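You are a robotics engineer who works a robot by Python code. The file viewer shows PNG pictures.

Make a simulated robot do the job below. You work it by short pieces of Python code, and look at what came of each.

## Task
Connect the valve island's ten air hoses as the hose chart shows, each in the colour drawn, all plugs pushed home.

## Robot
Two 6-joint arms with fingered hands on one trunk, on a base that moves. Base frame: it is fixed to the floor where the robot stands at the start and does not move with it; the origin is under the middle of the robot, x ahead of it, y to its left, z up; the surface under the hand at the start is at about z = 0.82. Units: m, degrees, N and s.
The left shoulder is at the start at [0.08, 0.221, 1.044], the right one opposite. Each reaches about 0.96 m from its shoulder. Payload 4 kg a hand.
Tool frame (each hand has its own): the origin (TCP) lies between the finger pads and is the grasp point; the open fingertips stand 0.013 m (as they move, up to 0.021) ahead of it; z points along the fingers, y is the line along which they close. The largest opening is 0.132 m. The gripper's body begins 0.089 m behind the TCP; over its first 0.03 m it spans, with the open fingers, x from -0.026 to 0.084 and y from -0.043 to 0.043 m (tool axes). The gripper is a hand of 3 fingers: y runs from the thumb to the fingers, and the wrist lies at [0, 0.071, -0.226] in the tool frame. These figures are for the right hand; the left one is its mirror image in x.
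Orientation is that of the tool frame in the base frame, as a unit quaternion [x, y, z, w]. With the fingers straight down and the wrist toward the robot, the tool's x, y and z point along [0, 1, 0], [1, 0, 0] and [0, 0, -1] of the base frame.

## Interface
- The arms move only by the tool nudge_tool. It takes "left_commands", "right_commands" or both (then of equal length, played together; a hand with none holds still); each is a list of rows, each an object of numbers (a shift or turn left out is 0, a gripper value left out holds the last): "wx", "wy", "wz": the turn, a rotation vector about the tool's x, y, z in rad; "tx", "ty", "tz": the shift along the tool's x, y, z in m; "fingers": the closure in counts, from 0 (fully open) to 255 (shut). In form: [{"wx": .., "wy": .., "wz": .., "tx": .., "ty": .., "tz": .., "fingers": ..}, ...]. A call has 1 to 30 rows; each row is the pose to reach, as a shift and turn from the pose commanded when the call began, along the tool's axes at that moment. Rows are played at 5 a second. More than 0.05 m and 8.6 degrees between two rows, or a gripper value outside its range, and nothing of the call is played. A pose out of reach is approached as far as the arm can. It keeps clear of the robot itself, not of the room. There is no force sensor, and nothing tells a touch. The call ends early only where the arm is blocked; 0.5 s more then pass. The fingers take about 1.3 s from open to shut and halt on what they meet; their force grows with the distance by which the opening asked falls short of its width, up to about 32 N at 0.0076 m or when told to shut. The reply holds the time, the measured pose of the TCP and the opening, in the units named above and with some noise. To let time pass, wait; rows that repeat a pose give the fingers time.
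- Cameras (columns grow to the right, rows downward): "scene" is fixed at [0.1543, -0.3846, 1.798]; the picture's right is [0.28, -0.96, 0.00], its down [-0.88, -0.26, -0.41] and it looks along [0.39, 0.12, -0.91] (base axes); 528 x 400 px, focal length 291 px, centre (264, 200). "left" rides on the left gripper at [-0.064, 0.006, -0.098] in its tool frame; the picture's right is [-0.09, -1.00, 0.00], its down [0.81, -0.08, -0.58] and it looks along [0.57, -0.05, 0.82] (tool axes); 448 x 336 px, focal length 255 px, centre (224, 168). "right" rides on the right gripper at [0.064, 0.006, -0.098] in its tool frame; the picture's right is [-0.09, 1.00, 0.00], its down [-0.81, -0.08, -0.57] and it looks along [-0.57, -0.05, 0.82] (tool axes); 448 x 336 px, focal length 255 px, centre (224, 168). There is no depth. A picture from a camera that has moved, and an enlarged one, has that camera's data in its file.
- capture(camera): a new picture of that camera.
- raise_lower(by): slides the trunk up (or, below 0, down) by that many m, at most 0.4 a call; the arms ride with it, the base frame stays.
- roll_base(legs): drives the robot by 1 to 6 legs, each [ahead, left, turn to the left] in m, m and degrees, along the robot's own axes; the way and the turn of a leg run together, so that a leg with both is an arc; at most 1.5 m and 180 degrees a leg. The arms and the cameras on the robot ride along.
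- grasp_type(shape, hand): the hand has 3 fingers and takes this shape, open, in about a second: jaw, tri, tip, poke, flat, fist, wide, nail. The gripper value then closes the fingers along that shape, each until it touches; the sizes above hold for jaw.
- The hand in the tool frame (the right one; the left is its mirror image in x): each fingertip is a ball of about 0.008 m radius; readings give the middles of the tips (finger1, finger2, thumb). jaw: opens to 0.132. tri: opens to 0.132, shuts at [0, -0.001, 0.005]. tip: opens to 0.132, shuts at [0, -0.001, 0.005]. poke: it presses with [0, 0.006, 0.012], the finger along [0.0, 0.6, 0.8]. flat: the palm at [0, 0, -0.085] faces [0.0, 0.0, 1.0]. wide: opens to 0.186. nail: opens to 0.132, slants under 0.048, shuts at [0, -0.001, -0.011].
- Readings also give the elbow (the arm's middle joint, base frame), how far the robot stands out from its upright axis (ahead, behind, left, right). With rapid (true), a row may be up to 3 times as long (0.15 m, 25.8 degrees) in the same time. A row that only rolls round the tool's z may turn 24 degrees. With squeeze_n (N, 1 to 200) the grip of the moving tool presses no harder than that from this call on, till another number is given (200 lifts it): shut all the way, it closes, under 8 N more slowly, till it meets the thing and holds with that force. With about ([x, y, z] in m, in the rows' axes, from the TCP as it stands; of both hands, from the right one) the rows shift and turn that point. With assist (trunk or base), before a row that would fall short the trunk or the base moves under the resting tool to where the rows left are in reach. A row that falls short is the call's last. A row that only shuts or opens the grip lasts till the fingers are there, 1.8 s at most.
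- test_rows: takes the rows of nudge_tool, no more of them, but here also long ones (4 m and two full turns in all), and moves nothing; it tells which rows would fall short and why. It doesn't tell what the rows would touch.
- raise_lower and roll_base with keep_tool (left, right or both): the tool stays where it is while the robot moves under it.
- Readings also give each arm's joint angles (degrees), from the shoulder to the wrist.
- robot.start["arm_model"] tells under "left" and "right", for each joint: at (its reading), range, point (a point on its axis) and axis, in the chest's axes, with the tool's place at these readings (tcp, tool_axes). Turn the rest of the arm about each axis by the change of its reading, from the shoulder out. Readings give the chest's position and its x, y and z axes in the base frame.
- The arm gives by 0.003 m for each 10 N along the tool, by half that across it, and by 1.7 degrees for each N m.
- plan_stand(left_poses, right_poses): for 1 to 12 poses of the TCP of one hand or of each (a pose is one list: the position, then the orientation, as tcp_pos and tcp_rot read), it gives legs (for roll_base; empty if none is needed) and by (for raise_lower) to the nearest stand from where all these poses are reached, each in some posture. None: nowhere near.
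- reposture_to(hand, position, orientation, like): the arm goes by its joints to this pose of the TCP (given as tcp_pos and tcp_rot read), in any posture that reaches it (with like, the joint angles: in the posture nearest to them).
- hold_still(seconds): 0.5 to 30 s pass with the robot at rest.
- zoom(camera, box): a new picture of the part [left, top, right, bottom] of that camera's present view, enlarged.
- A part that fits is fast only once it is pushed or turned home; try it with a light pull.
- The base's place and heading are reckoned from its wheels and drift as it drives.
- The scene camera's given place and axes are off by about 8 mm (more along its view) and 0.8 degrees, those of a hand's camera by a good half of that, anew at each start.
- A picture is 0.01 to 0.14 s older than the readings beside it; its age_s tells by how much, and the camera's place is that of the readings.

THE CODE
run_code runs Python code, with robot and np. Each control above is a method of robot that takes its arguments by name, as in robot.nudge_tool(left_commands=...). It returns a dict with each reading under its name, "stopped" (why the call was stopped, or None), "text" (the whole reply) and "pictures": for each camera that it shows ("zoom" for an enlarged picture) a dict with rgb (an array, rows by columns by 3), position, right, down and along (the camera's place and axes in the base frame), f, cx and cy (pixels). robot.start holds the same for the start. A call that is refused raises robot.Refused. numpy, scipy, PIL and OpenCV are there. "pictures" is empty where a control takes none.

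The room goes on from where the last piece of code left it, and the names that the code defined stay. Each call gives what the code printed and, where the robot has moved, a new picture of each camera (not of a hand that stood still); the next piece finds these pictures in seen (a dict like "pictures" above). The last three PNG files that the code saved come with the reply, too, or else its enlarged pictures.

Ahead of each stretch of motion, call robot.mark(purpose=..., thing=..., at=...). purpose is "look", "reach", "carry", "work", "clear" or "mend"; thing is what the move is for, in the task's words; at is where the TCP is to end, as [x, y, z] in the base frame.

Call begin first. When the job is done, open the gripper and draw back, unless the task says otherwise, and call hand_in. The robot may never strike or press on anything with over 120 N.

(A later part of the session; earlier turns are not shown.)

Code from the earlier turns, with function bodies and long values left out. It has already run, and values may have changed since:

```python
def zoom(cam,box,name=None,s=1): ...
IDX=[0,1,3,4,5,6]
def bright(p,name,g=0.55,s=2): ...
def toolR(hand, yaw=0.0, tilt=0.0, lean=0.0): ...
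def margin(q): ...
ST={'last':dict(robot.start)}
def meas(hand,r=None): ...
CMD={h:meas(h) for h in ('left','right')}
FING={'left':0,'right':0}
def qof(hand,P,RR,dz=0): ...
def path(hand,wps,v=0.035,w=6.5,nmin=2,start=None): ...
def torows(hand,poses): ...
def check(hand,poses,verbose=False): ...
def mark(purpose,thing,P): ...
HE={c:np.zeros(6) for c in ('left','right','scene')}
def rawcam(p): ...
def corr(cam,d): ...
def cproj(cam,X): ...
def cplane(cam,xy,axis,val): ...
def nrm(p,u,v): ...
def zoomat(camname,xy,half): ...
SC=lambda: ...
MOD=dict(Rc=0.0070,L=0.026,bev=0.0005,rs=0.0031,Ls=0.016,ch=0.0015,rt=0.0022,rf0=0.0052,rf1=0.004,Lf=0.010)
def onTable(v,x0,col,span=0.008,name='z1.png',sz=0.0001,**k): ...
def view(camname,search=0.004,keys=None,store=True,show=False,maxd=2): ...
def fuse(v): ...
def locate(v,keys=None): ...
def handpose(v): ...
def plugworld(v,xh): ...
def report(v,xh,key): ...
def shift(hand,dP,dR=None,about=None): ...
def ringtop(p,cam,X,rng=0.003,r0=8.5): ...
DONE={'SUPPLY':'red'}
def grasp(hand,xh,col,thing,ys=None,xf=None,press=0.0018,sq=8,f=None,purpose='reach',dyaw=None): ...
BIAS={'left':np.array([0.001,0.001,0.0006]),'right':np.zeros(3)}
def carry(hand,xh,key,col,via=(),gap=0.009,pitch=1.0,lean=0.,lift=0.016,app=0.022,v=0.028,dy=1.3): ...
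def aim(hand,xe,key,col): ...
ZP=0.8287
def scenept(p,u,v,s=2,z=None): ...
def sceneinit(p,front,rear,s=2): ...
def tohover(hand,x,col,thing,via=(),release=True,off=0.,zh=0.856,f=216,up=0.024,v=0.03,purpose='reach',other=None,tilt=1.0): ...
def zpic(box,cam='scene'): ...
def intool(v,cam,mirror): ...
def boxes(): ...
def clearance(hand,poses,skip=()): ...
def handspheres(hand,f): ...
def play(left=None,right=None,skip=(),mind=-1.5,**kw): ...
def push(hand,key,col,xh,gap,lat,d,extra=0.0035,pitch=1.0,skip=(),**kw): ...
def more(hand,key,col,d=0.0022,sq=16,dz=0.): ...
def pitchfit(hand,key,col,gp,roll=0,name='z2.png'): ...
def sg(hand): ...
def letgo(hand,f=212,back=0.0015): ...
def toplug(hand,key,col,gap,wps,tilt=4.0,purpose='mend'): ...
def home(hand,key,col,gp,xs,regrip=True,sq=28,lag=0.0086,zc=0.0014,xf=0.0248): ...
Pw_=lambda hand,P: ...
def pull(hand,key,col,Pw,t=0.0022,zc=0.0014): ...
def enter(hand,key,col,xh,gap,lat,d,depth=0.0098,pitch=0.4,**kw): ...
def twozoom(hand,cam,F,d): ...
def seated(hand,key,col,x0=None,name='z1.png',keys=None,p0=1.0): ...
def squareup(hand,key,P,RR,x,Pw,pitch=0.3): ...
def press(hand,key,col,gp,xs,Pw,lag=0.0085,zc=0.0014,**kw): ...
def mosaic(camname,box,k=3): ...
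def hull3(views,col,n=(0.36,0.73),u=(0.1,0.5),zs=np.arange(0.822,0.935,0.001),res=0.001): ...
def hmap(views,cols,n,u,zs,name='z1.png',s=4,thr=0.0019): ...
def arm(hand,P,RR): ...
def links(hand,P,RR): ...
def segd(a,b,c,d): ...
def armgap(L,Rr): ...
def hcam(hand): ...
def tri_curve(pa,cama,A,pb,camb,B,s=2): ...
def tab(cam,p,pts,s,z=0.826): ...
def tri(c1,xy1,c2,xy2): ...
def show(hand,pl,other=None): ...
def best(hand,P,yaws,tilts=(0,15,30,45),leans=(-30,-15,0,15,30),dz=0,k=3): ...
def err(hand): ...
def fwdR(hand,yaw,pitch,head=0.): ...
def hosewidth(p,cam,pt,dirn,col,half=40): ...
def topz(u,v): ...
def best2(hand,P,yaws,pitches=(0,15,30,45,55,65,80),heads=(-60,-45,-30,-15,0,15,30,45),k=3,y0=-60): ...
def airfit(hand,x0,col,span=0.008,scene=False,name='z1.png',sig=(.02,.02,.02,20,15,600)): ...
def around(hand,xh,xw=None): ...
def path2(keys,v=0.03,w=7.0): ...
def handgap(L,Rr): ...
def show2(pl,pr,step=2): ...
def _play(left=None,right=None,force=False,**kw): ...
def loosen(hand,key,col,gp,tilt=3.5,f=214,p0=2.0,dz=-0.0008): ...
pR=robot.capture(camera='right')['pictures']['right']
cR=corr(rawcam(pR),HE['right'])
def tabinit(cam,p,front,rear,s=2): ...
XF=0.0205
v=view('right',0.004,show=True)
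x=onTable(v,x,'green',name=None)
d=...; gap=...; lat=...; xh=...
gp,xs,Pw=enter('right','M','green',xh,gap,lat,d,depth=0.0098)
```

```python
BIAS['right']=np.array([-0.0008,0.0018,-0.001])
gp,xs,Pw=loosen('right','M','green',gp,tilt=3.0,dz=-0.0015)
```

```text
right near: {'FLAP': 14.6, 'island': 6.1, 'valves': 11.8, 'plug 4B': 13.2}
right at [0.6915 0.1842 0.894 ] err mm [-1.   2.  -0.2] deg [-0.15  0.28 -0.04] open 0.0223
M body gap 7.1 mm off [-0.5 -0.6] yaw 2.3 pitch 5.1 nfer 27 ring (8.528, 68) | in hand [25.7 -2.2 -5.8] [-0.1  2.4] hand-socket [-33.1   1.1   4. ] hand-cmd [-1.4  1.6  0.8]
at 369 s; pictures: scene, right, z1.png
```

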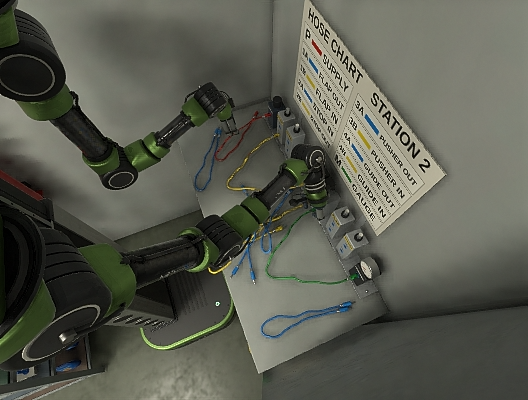

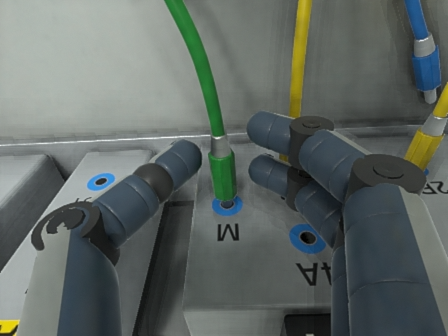

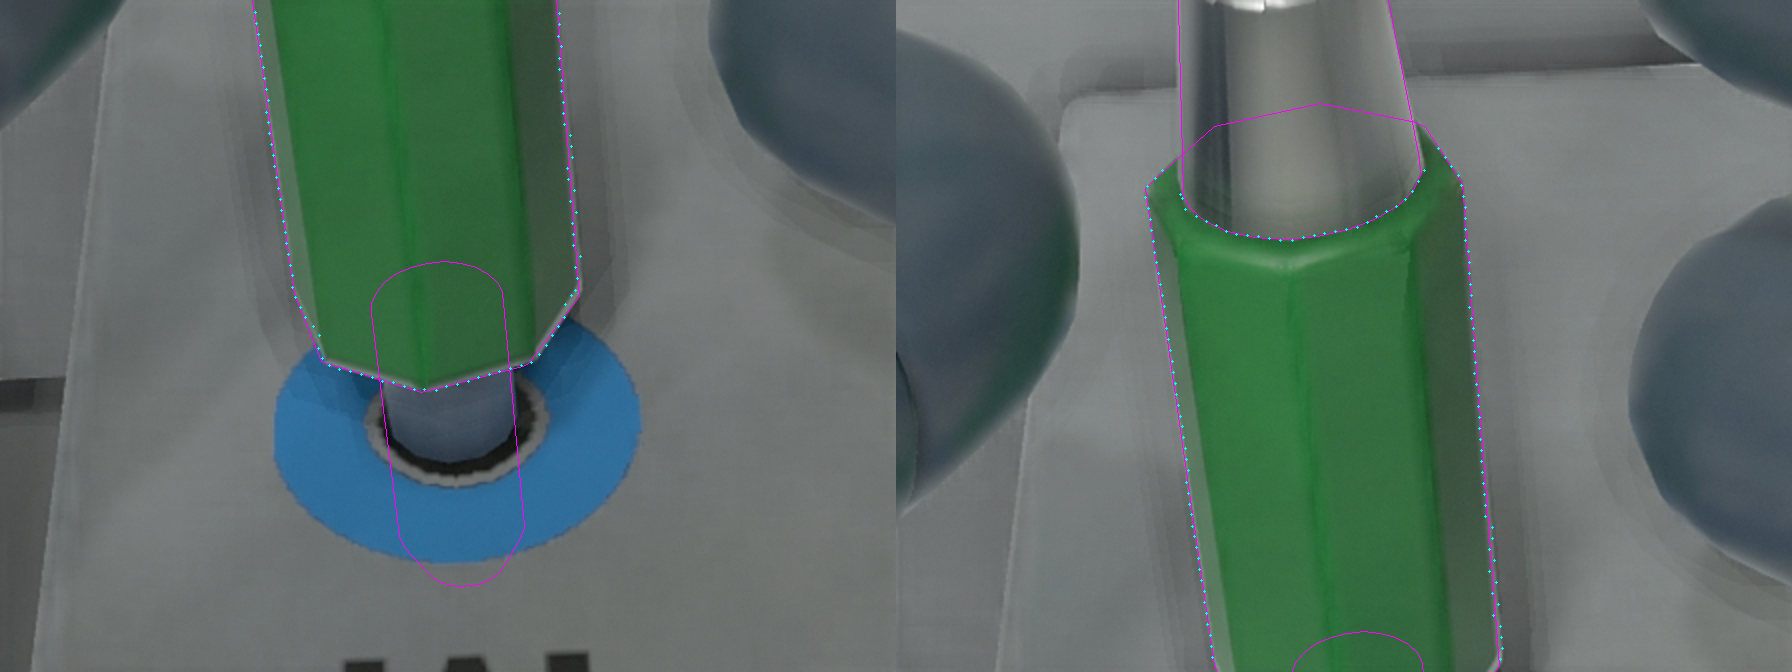

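```python
def finish(hand,key,col,gp,xs,**k):
    gp,xs,Pw=home(hand,key,col,gp,xs,**k)
    if gp<0.0002:
        gp,xs,Pw=pull(hand,key,col,Pw)
        if gp<0.0002: DONE[key]=col;print('DONE',key)
    return gp,xs,Pw
gp,xs,Pw=finish('right','M','green',gp,xs,sq=26)
```

```text
at home: {'island': 4.8, 'valves': 11.0, 'plug 4B': 13.8}
right near: {'FLAP': 8.7, 'island': -4.4, 'valves': 1.8, 'plug 4B': 12.3}
right at [0.7008 0.1831 0.8929] err mm [-9.   1.1 -2.9] deg [-0.24  1.   -0.3 ] open 0.0059
[[0.0113, 0.0078, 0.0052], [-0.0125, 0.0112, 0.0045], [-0.0001, -0.0127, 0.0033]]
M body gap -0.7 mm off [-0.1  0.1] yaw 0.6 pitch 0.2 nfer 26 ring (8.503, 68) | in hand [23.7 -0.8 -1.9] [-1.6 -1.6] hand-socket [-23.    0.2   1.3] hand-cmd [-8.6  0.9 -3.5]
right near: {'FLAP': 9.6, 'island': -3.1, 'valves': 3.1}
right at [0.6997 0.1832 0.8917] err mm [ 1.   1.  -2.7] deg [-0.15  0.28 -0.19] open 0.0059
M body gap -0.7 mm off [-0.   0.1] yaw 0.2 pitch -0.5 nfer 25 ring (8.489, 68) | in hand [25.1 -1.  -2.9] [-2.  -3.2] hand-socket [-24.5   0.4   1.8] hand-cmd [ 0.9  0.9 -1.5]
DONE M
at 374 s; pictures: scene, right, z1.png, z2.png
```

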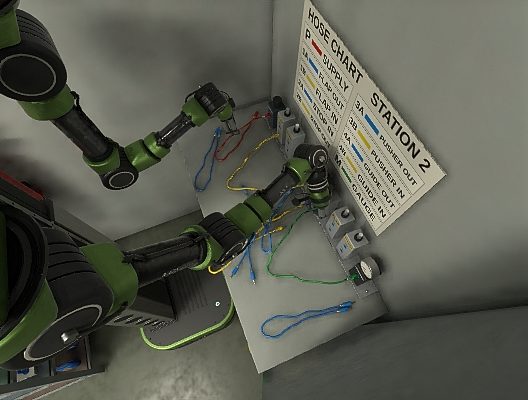

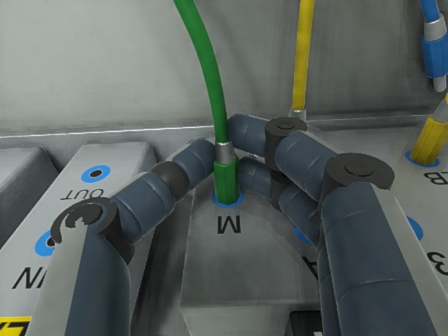

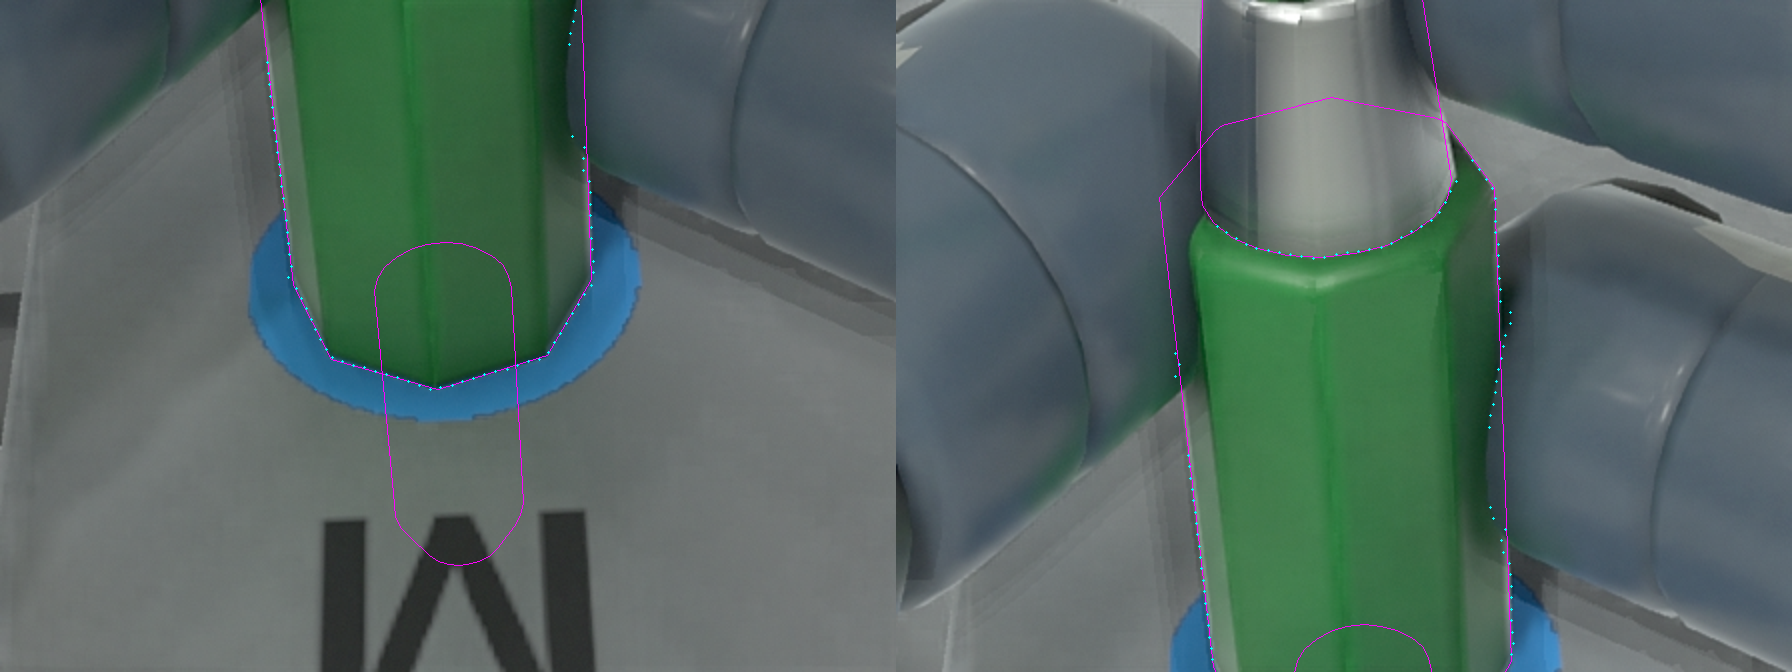

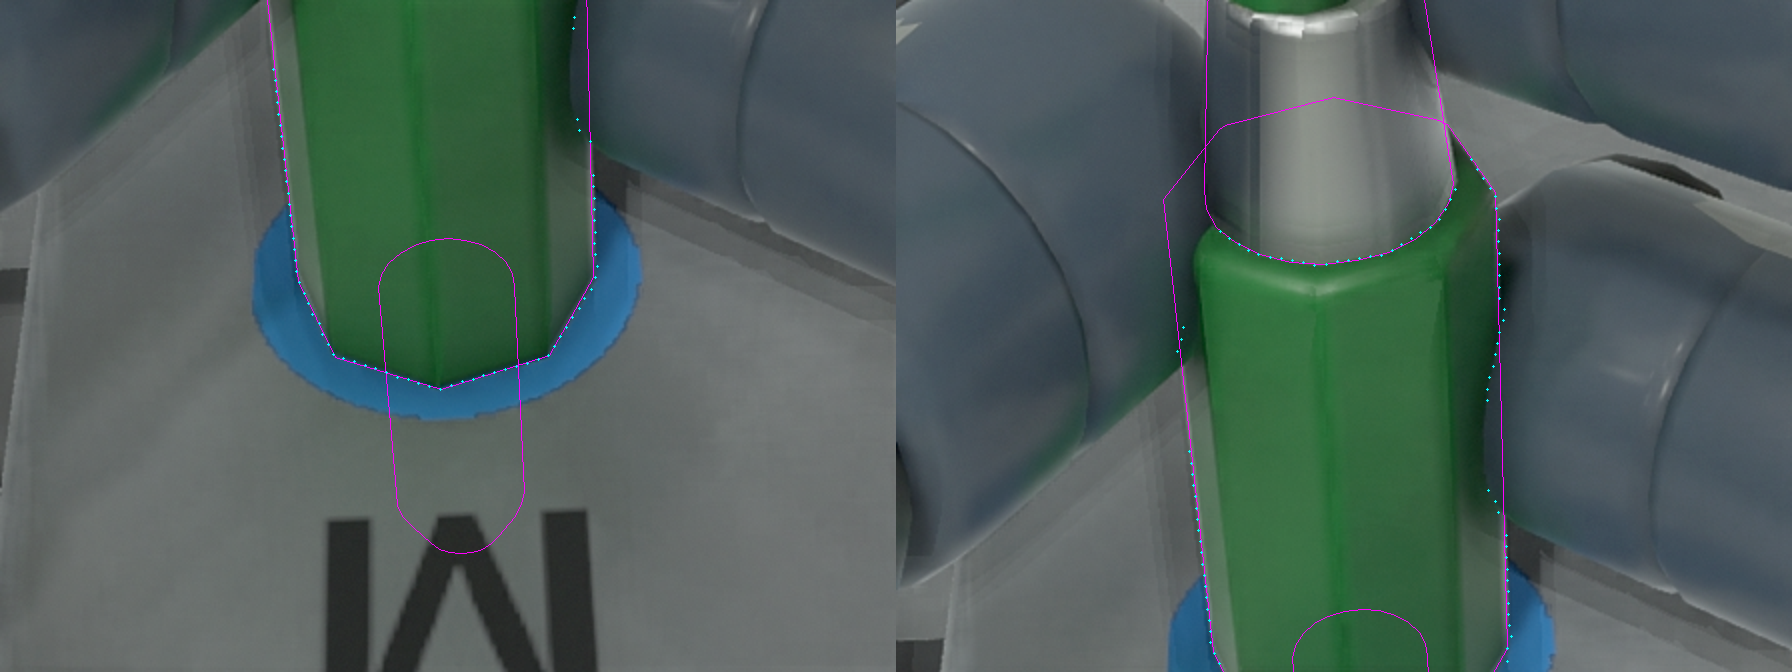

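```python
w0=letgo('right')
pr=path('right',w0+[(np.array([0.665,0.10,0.945]),toolR('right',0,8),212),(np.array([0.63,-0.06,0.935]),toolR('right',-4,8),212),(np.array([0.625,-0.135,0.875]),toolR('right',-5,3),212,0.025)],v=0.035)
pl=[(*CMD['left'],212)]*4+path('left',[(np.array([0.52,0.46,0.93]),toolR('left',-50,12),205),(np.array([0.495,0.345,0.90]),toolR('left',-88,10),200,0.025)],v=0.03)
n=max(len(pl),len(pr));print(check('right',pr),check('left',pl),min(armgap(a,b) for a,b in zip(pl+[pl[-1]]*(n-len(pl)),pr+[pr[-1]]*(n-len(pr)))))
mark('reach','blue hose for GUIDE: its loop',pl[-1][0])
r=play(left=pl,right=pr)
pL=robot.capture(camera='left')['pictures']['left'];bright(pL,'s3.png',g=0.7,s=2);cL=corr(rawcam(pL),HE['left'])
ps=zoom('scene',(200,175,320,266));bright(ps,'s1.png',g=0.7,s=2)
```

```text
right near: {'island': 5.3, 'valves': 11.5, 'plug 4B': 13.0, 'plug M': 3.6}
right at [0.6981 0.1839 0.893 ] err mm [-2.2  1.7 -1.4] deg [-0.05  0.33 -0.08] open 0.0224
6.405682812686592 17.56312575823671 0.32359037573256066
right near: {'island': 5.6, 'valves': 11.7, 'plug M': 3.6}
left at [0.4961 0.3474 0.8998] err mm [ 1.1  2.4 -0.2] deg [ 0.38 -0.15  0.4 ] open 0.0281
right at [ 0.6254 -0.132   0.8747] err mm [ 0.4  3.  -0.3] deg [-0.12  0.08 -0.11] open 0.0229
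at 380 s; pictures: scene, right, left, s3.png, s1.png
```

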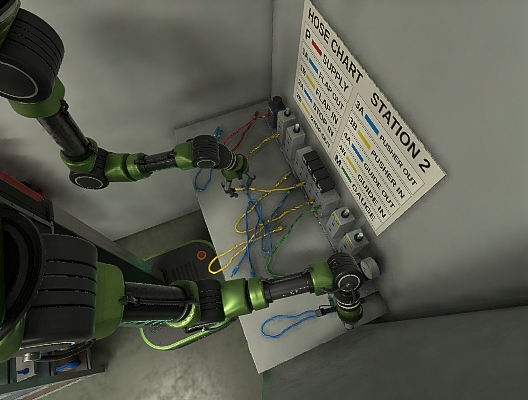

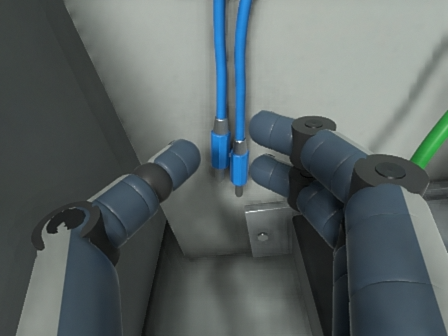

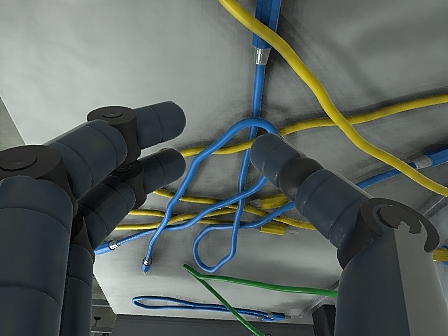

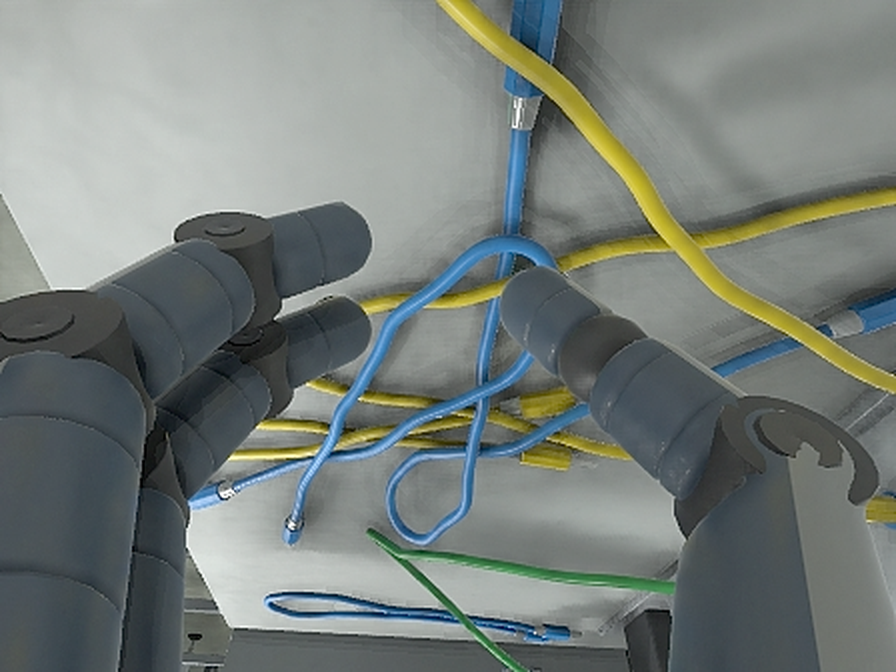

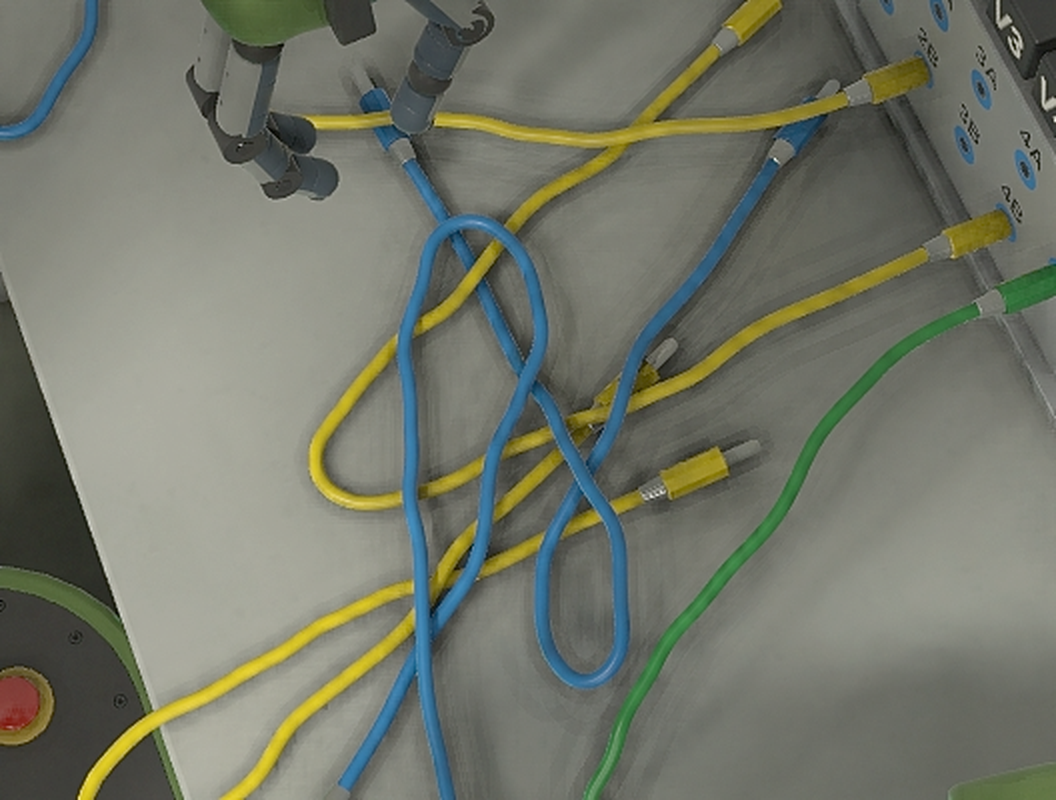

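```python
B4f=tri_curve(pL,cL,[(520,246),(490,247),(455,270),(425,295),(395,322),(375,360),(345,410)],ps,SC(),[(500,232),(470,221),(440,232),(428,262),(415,310),(404,350),(408,410),(412,500)])
B4b=tri_curve(pL,cL,[(545,262),(525,365),(490,392),(440,412)],ps,SC(),[(500,232),(525,265),(540,310),(535,360),(515,405),(492,460),(483,530)])
```

```text
(520, 246) [0.5267 0.3208 0.8345] 0.0
(490, 247) [0.5163 0.3196 0.8353] 0.0
(455, 270) [0.5057 0.3075 0.8346] 0.0
(425, 295) [0.496  0.294  0.8343] 0.0
(395, 322) [0.4855 0.2792 0.8353] 0.0
(375, 360) [0.4785 0.26   0.8392] 0.0
(345, 410) [0.4653 0.2217 0.838 ] 0.1
(545, 262) [0.5479 0.2907 0.7998] 0.0
(525, 365) [0.5403 0.2681 0.8416] 0.1
(490, 392) [0.5292 0.2484 0.8413] 0.1
(440, 412) [0.5094 0.2288 0.8398] 0.0
at 380 s; pictures: none, as the robot has not moved
```

```python
e=err('left')*0.7;Rg=toolR('left',-105,1.5);Pg=np.array([0.474,0.246,0.8372])-e
pl=path('left',[(Pg+[0.002,0.008,0.03],Rg,214,0.022),(Pg,Rg,214,0.009)]);pl=[(a,b,214) for a,b,c in pl]+[(Pg,Rg,255)]*2
pl2=path('left',[(np.array([0.465,0.28,0.89]),toolR('left',-103,3),255,0.014),(np.array([0.415,0.36,0.915]),toolR('left',-97,4),255,0.016),(np.array([0.388,0.395,0.848]),toolR('left',-90,3),255,0.014)],start=(Pg,Rg));show('left',pl2[::3]+pl2[-1:])
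mark('reach','blue hose for GUIDE: its leg',Pg)
r=play(left=pl,squeeze_n=10);print(r['left_fingertips'])
pL=zoom('left',(110,30,370,225));bright(pL,'s3.png',g=0.6,s=2)
```

```text
[0.473 0.247 0.843] [ -39.  -10.  106.  -17.  -60. -151.] 21 {}
[0.469 0.267 0.879] [ -36.  -12.  114.  -14.  -64. -154.] 18 {}
[0.456 0.3   0.9  ] [ -32.  -17.  121.  -12.  -67. -157.] 15 {}
[0.427 0.344 0.913] [ -27.  -24.  129.  -10.  -66. -159.] 13 {}
[0.406 0.372 0.909] [ -24.  -29.  132.  -10.  -64. -158.] 14 {}
[0.392 0.391 0.87 ] [ -22.  -33.  127.  -13.  -56. -154.] 18 {}
[0.388 0.395 0.848] [ -22.  -33.  124.  -15.  -53. -151.] 21 {}
left at [0.4746 0.2446 0.8358] err mm [ 1.4  0.3 -1.5] deg [-0.09 -0.12  0.38] open 0.0001
[[-0.0126, 0.0099, 0.0057], [0.0112, 0.0082, 0.0061], [-0.0002, -0.0094, 0.0063]]
at 384 s; pictures: scene, left, s3.png
```

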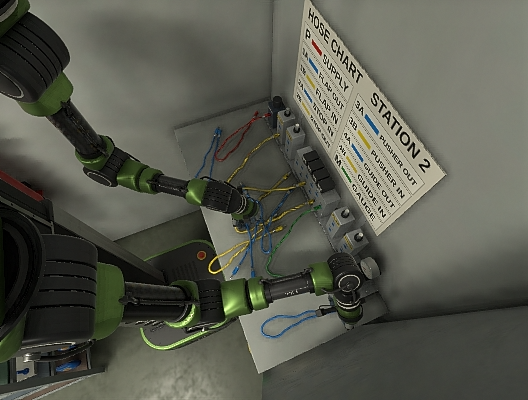

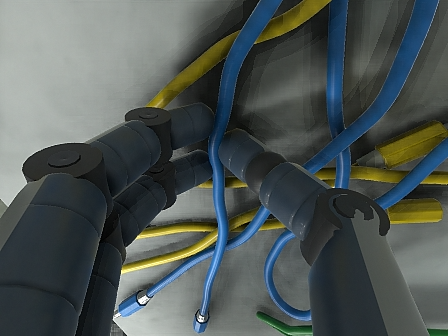

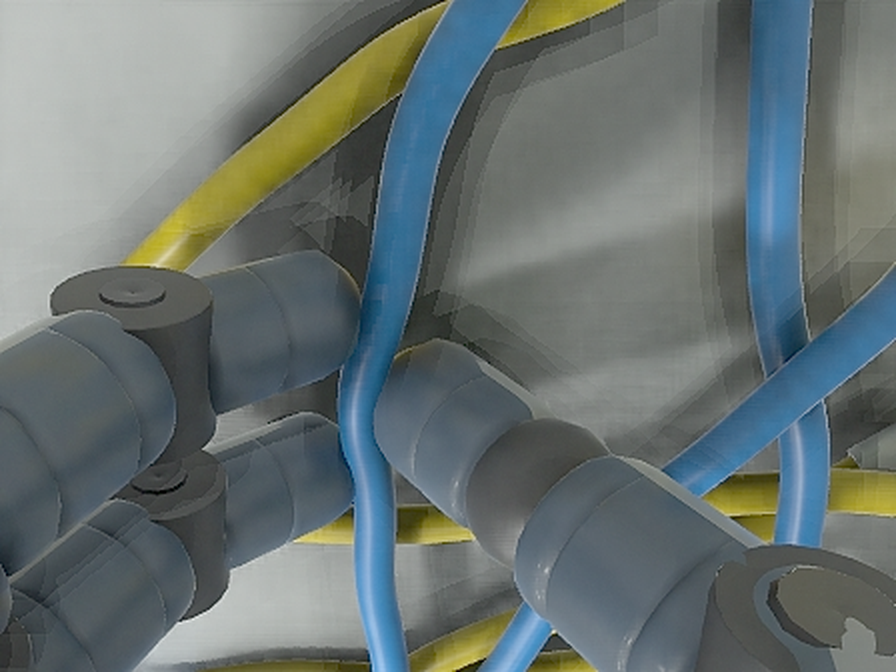

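```python
def tryrows(**d):
    n=max(len(p) for p in d.values());idx=np.unique(np.linspace(0,n-1,min(n,30)).round().astype(int))
    r=robot.test_rows(**{h+'_commands':torows(h,[p[min(i,len(p)-1)] for i in idx]) for h,p in d.items()});return r['text']
pl2=path('left',[(np.array([0.465,0.28,0.885]),toolR('left',-103,3,-2),255,0.014),(np.array([0.42,0.355,0.905]),toolR('left',-97,3,-8),255,0.016),(np.array([0.39,0.395,0.846]),toolR('left',-90,2,-10),255,0.014)])
print(tryrows(left=pl2))
```

```text
every row is in reach
left fingertips at the last pose, as now bent (base frame): [[0.556, -0.039, 0.84], [0.538, -0.055, 0.841], [0.558, -0.061, 0.838]]
at 384 s; pictures: scene
```

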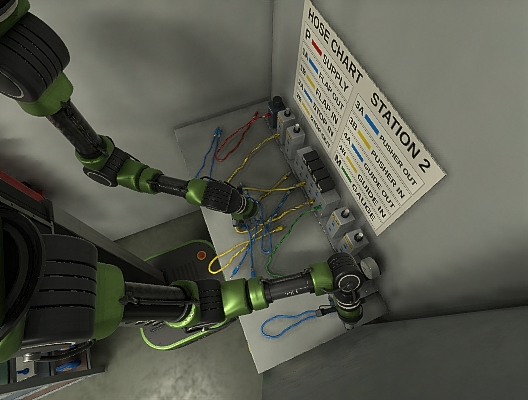

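```python
mark('carry','blue hose for GUIDE: to the front strip',pl2[-1][0])
r=play(left=pl2)
ps=zoom('scene',(170,140,330,261));bright(ps,'s1.png',g=0.7,s=2.2)
pL=robot.capture(camera='left')['pictures']['left'];bright(pL,'s3.png',g=0.7,s=2);cL=corr(rawcam(pL),HE['left'])
```

```text
left at [0.3902 0.3965 0.8454] err mm [ 0.2  1.5 -0.6] deg [ 0.08 -0.31  0.13] open 0.0001
at 388 s; pictures: scene, left, s1.png, s3.png
```

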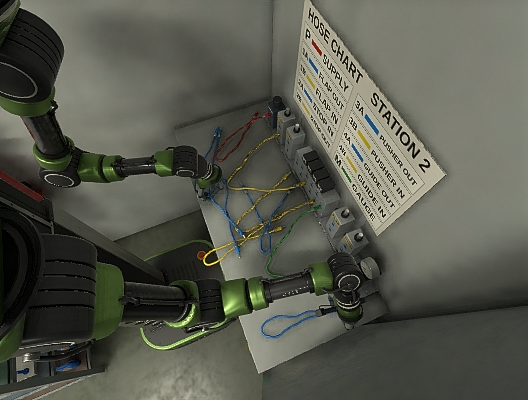

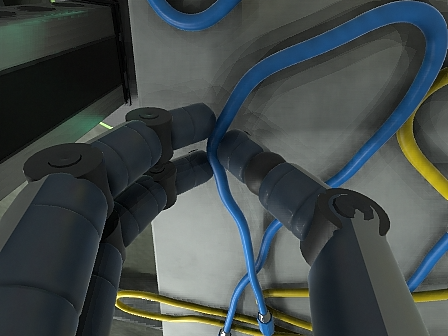

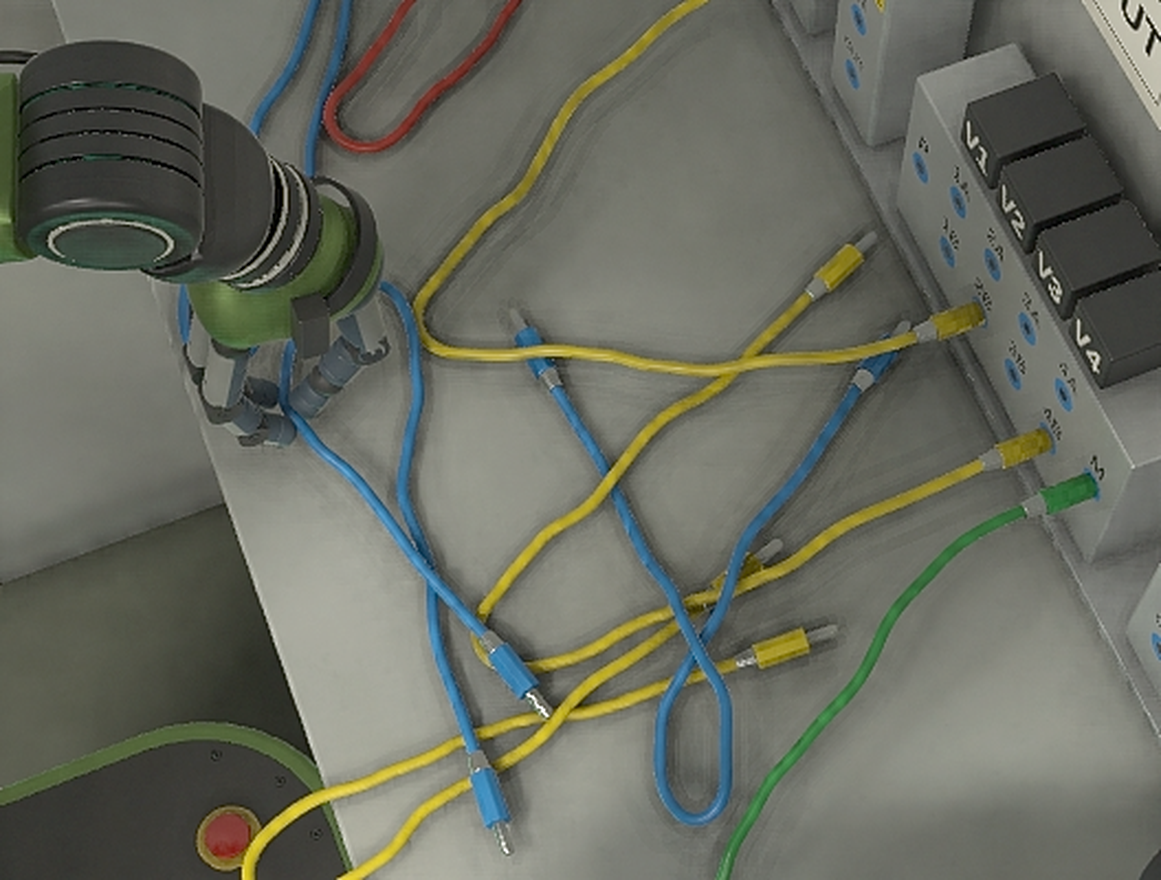

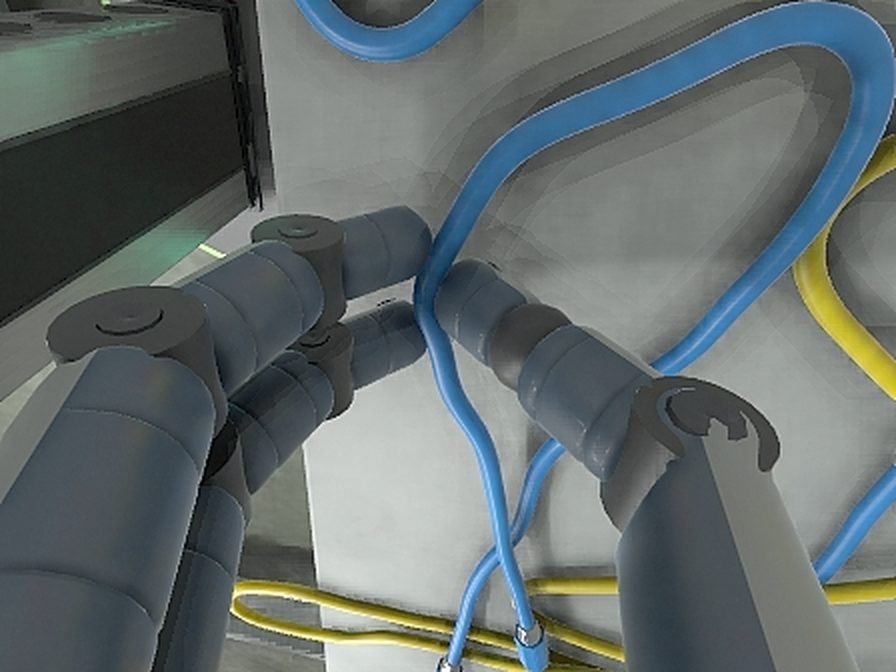

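```python
import inspect
p=robot.capture(camera='scene')['pictures']['scene']
from PIL import Image
Image.fromarray(p['rgb']).resize((1056,800),Image.LANCZOS).save('/tmp/s.png')
```

```text
at 388 s; pictures: s.png
```

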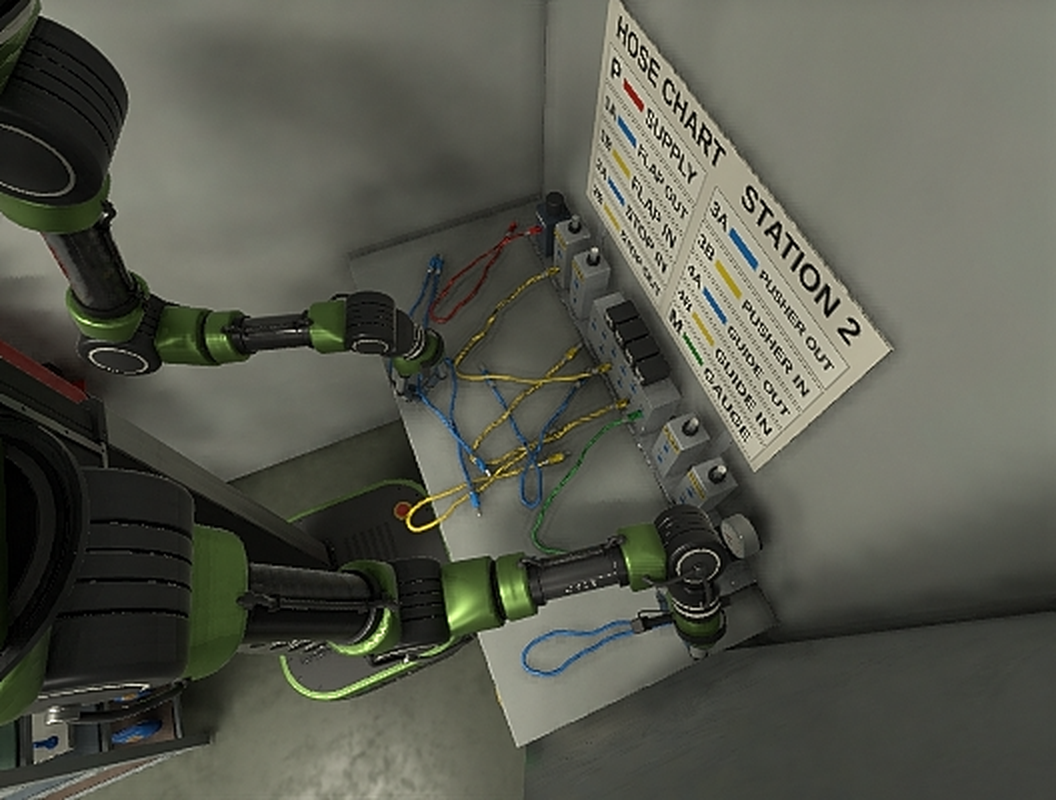

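```python
pz=zoom('scene',[190,150,322,275]);bright(pz,'z1.png',0.7,2)
pl_=robot.capture(camera='left')['pictures']['left'];bright(pl_,'z2.png',0.7,2)
print(pz['rgb'].shape)
```

```text
(400, 528, 3)
at 388 s; pictures: z1.png, z2.png
```

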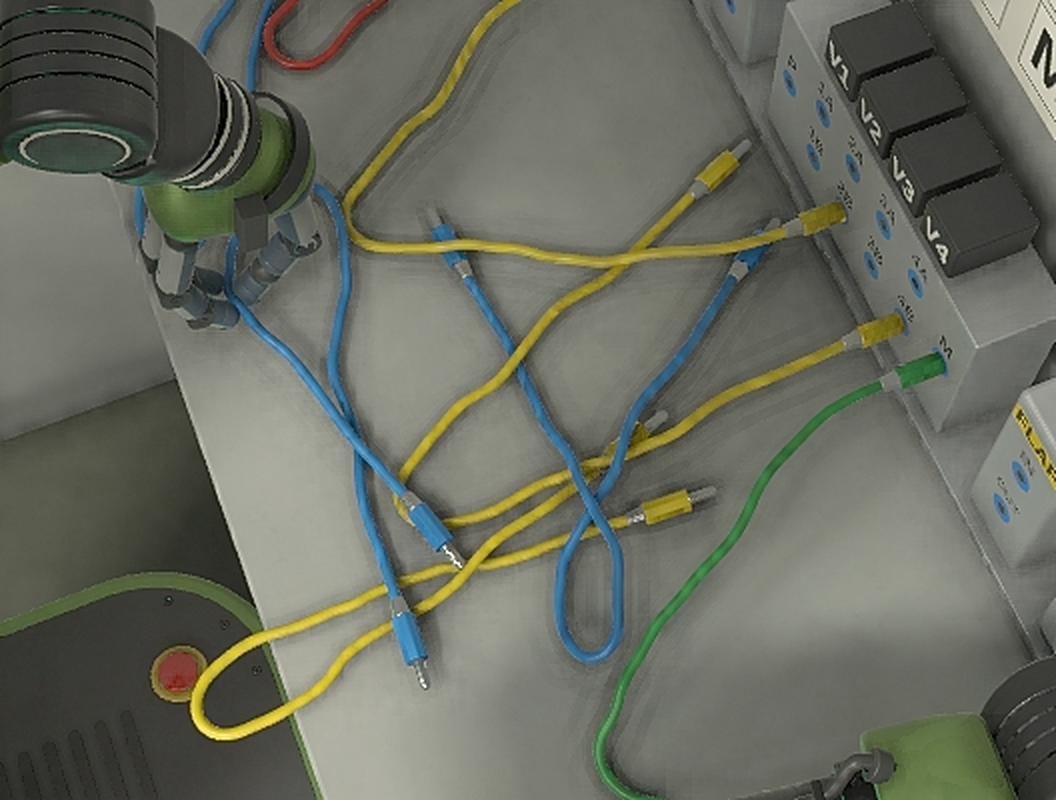

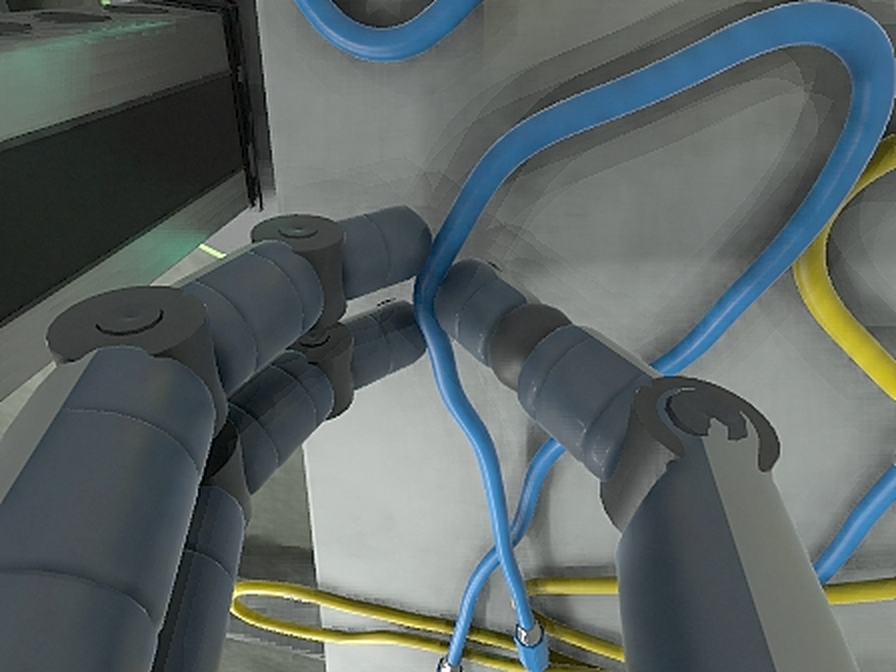

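```python
cam=SC()
z=zoomat('scene',cproj(cam,np.array([0.43,0.17,0.828])),0.01);bright(z,'z1.png',0.7,2)
z2=zoom('left',[196,252,308,336]);bright(z2,'z2.png',0.7,2)
print(ZP,MOD,XF,CMD['left'][0],FING)
tab(cam,pz,[(410,502),(445,548),(398,603),(412,655),(400,490),(345,210),(335,195),(440,225),(460,268),(730,158),(700,188)],2,ZP)
```

```text
0.8287 {'Rc': 0.0065, 'L': 0.026, 'bev': 0.00045, 'rs': 0.003, 'Ls': 0.0157, 'ch': 0.002, 'rt': 0.002, 'rf0': 0.00485, 'rf1': 0.0039, 'Lf': 0.01} 0.0205 [0.39  0.395 0.846] {'left': 255.0, 'right': 212.0}
(410, 502) [0.438 0.243 0.829]
(445, 548) [0.446 0.21  0.829]
(398, 603) [0.412 0.191 0.829]
(412, 655) [0.409 0.162 0.829]
(400, 490) [0.436 0.252 0.829]
(345, 210) [0.468 0.43  0.829]
(335, 195) [0.466 0.442 0.829]
(440, 225) [0.516 0.398 0.829]
(460, 268) [0.517 0.367 0.829]
(730, 158) [0.694 0.372 0.829]
(700, 188) [0.668 0.36  0.829]
at 388 s; pictures: z1.png, z2.png
```

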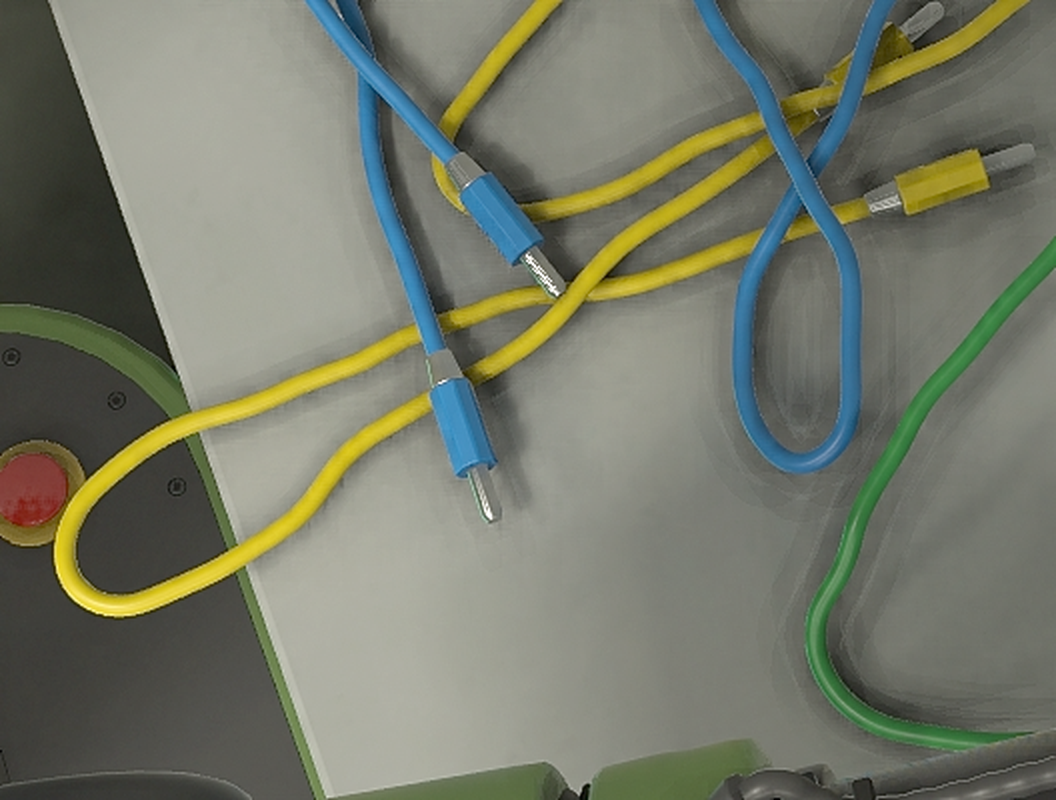

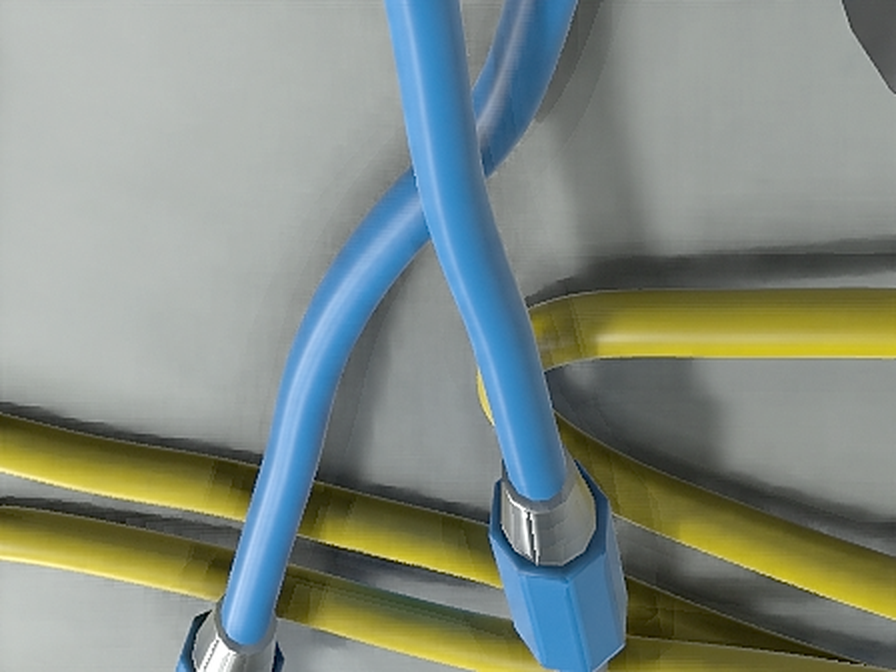

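```python
cl=hcam('left')
print(tri(cam,nrm(z,455/2,160/2),cl,nrm(z2,535/2,495/2)))
print(tri(cam,nrm(z,478/2,188/2),cl,nrm(z2,555/2,535/2)))
print(tri(cam,nrm(z,440/2,350/2),cl,nrm(z2,250/2,628/2)))
print(tri(cam,nrm(z,372/2,72/2),cl,nrm(z2,455/2,200/2)))
print(cam[0],cl[0])
```

```text
(array([0.437 , 0.2449, 0.8352]), np.float64(0.00024179038671967815))
(array([0.4405, 0.2346, 0.8339]), np.float64(0.0004284268484908566))
(array([0.4125, 0.1931, 0.8331]), np.float64(0.00037048856452988777))
(array([0.4234, 0.2831, 0.8288]), np.float64(0.002229412658981464))
[ 0.3885 -0.117   1.8005] [0.404  0.4586 0.9357]
at 388 s; pictures: none, as the robot has not moved
```

```python
xa=sceneinit(z,(533,257),(478,188));print(xa)
xb=sceneinit(z,(476,470),(450,383));print(xb)
for P,y in (([0.44,0.235,0.86],-75),([0.44,0.235,0.84],-75),([0.372,0.25,0.835],-98),([0.41,0.185,0.838],-95),([0.52,0.235,0.90],-65),([0.62,0.31,0.90],-35),([0.68,0.453,0.87],0)):
    q=qof('left',np.array(P),toolR('left',y,1));print(P,y,None if q is None else q[IDX].round(),round(margin(q)),round(armgap((np.array(P),toolR('left',y,1)),CMD['right']),2))
print(ST['last']['left_fingertips'],ST['last']['left_gripper_width'])
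```

```text
[  0.4478   0.2102   0.8287 -74.6995   0.       0.    ]
[  0.4097   0.1574   0.8287 -94.7664   0.       0.    ]
[0.44, 0.235, 0.86] -75 [ -50.   -8.  108.  -36.  -81. -115.] 34 0.23
[0.44, 0.235, 0.84] -75 [ -50.   -8.  104.  -36.  -79. -113.] 36 0.23
[0.372, 0.25, 0.835] -98 [ -56.  -20.  113.  -31.  -67. -126.] 34 0.26
[0.41, 0.185, 0.838] -95 [ -57.   -8.  104.  -32.  -71. -124.] 43 0.2
[0.52, 0.235, 0.9] -65 [ -42.    2.  103.  -36.  -87. -117.] 28 0.24
[0.62, 0.31, 0.9] -35 [ -27.   14.   89.  -40.  -94. -103.] 21 0.3
[0.68, 0.453, 0.87] 0 [-10.  22.  71. -40. -98. -84.] 17 0.44
[[-0.0126, 0.0099, 0.0057], [0.0122, 0.0076, 0.0063], [0.0, -0.008, 0.0045]] 0.0001
at 388 s; pictures: none, as the robot has not moved
```

```python
xa=np.array([0.4475,0.2085,0.834,-74.7,0,0])
P0,R0=CMD['left']
mark('clear','blue hose',P0+[0,0,0.03])
play(left=[(P0+[0,0,-0.002],R0,185),(P0+[0,0,-0.002],R0,185)])
xh=tohover('left',xa,'blue','blue hose plug (uncross the hose)',via=[(P0+[0.002,-0.01,0.03],R0)],release=False,f=212,zh=0.864)
print(xh)
```

```text
left at [0.391  0.3957 0.843 ] err mm [ 1.   0.7 -1. ] deg [ 0.08 -0.31  0.13] open 0.0372
left at [0.4413 0.2278 0.862 ] err mm [ 0.2  0.6 -1.4] deg [ 0.04 -0.24 -0.04] open 0.022
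left {}
plug [ 0.0191 -0.003  -0.0322] yaw 12.4 pitch -1.6 roll 17 n [115, 48, 24] med res 0.35 score 0.8
[ 0.0191 -0.003  -0.0322 12.4233 -1.6137 16.7912]
at 392 s; pictures: scene, left, z1.png
```

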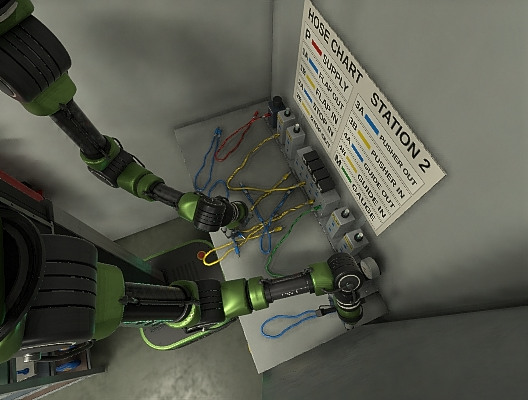

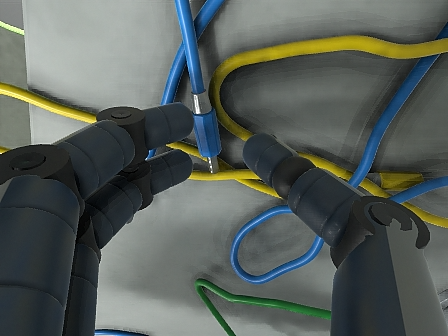

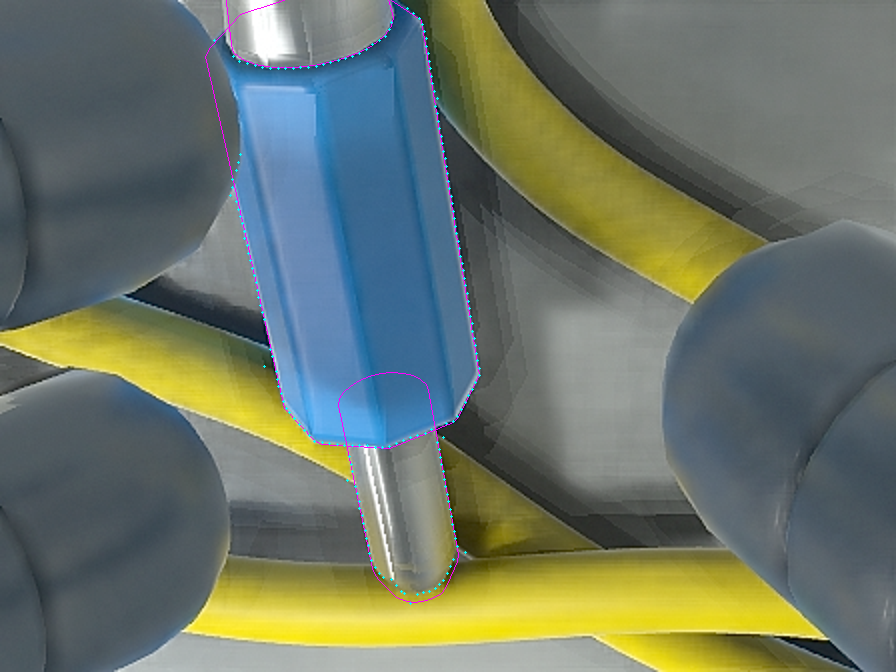

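```python
z2=zoom('left',[130,30,330,230]);bright(z2,'z2.png',0.7,2)
z=zoomat('scene',cproj(cam,np.array([0.43,0.27,0.828])),0.12);bright(z,'z1.png',0.7,2)
cl=hcam('left')
P,RR=meas('left');Hh=RR@toolR('left').T;print(P+Hh@xh[:3])
```

```text
[0.4438 0.2081 0.8301]
at 392 s; pictures: z2.png, z1.png
```

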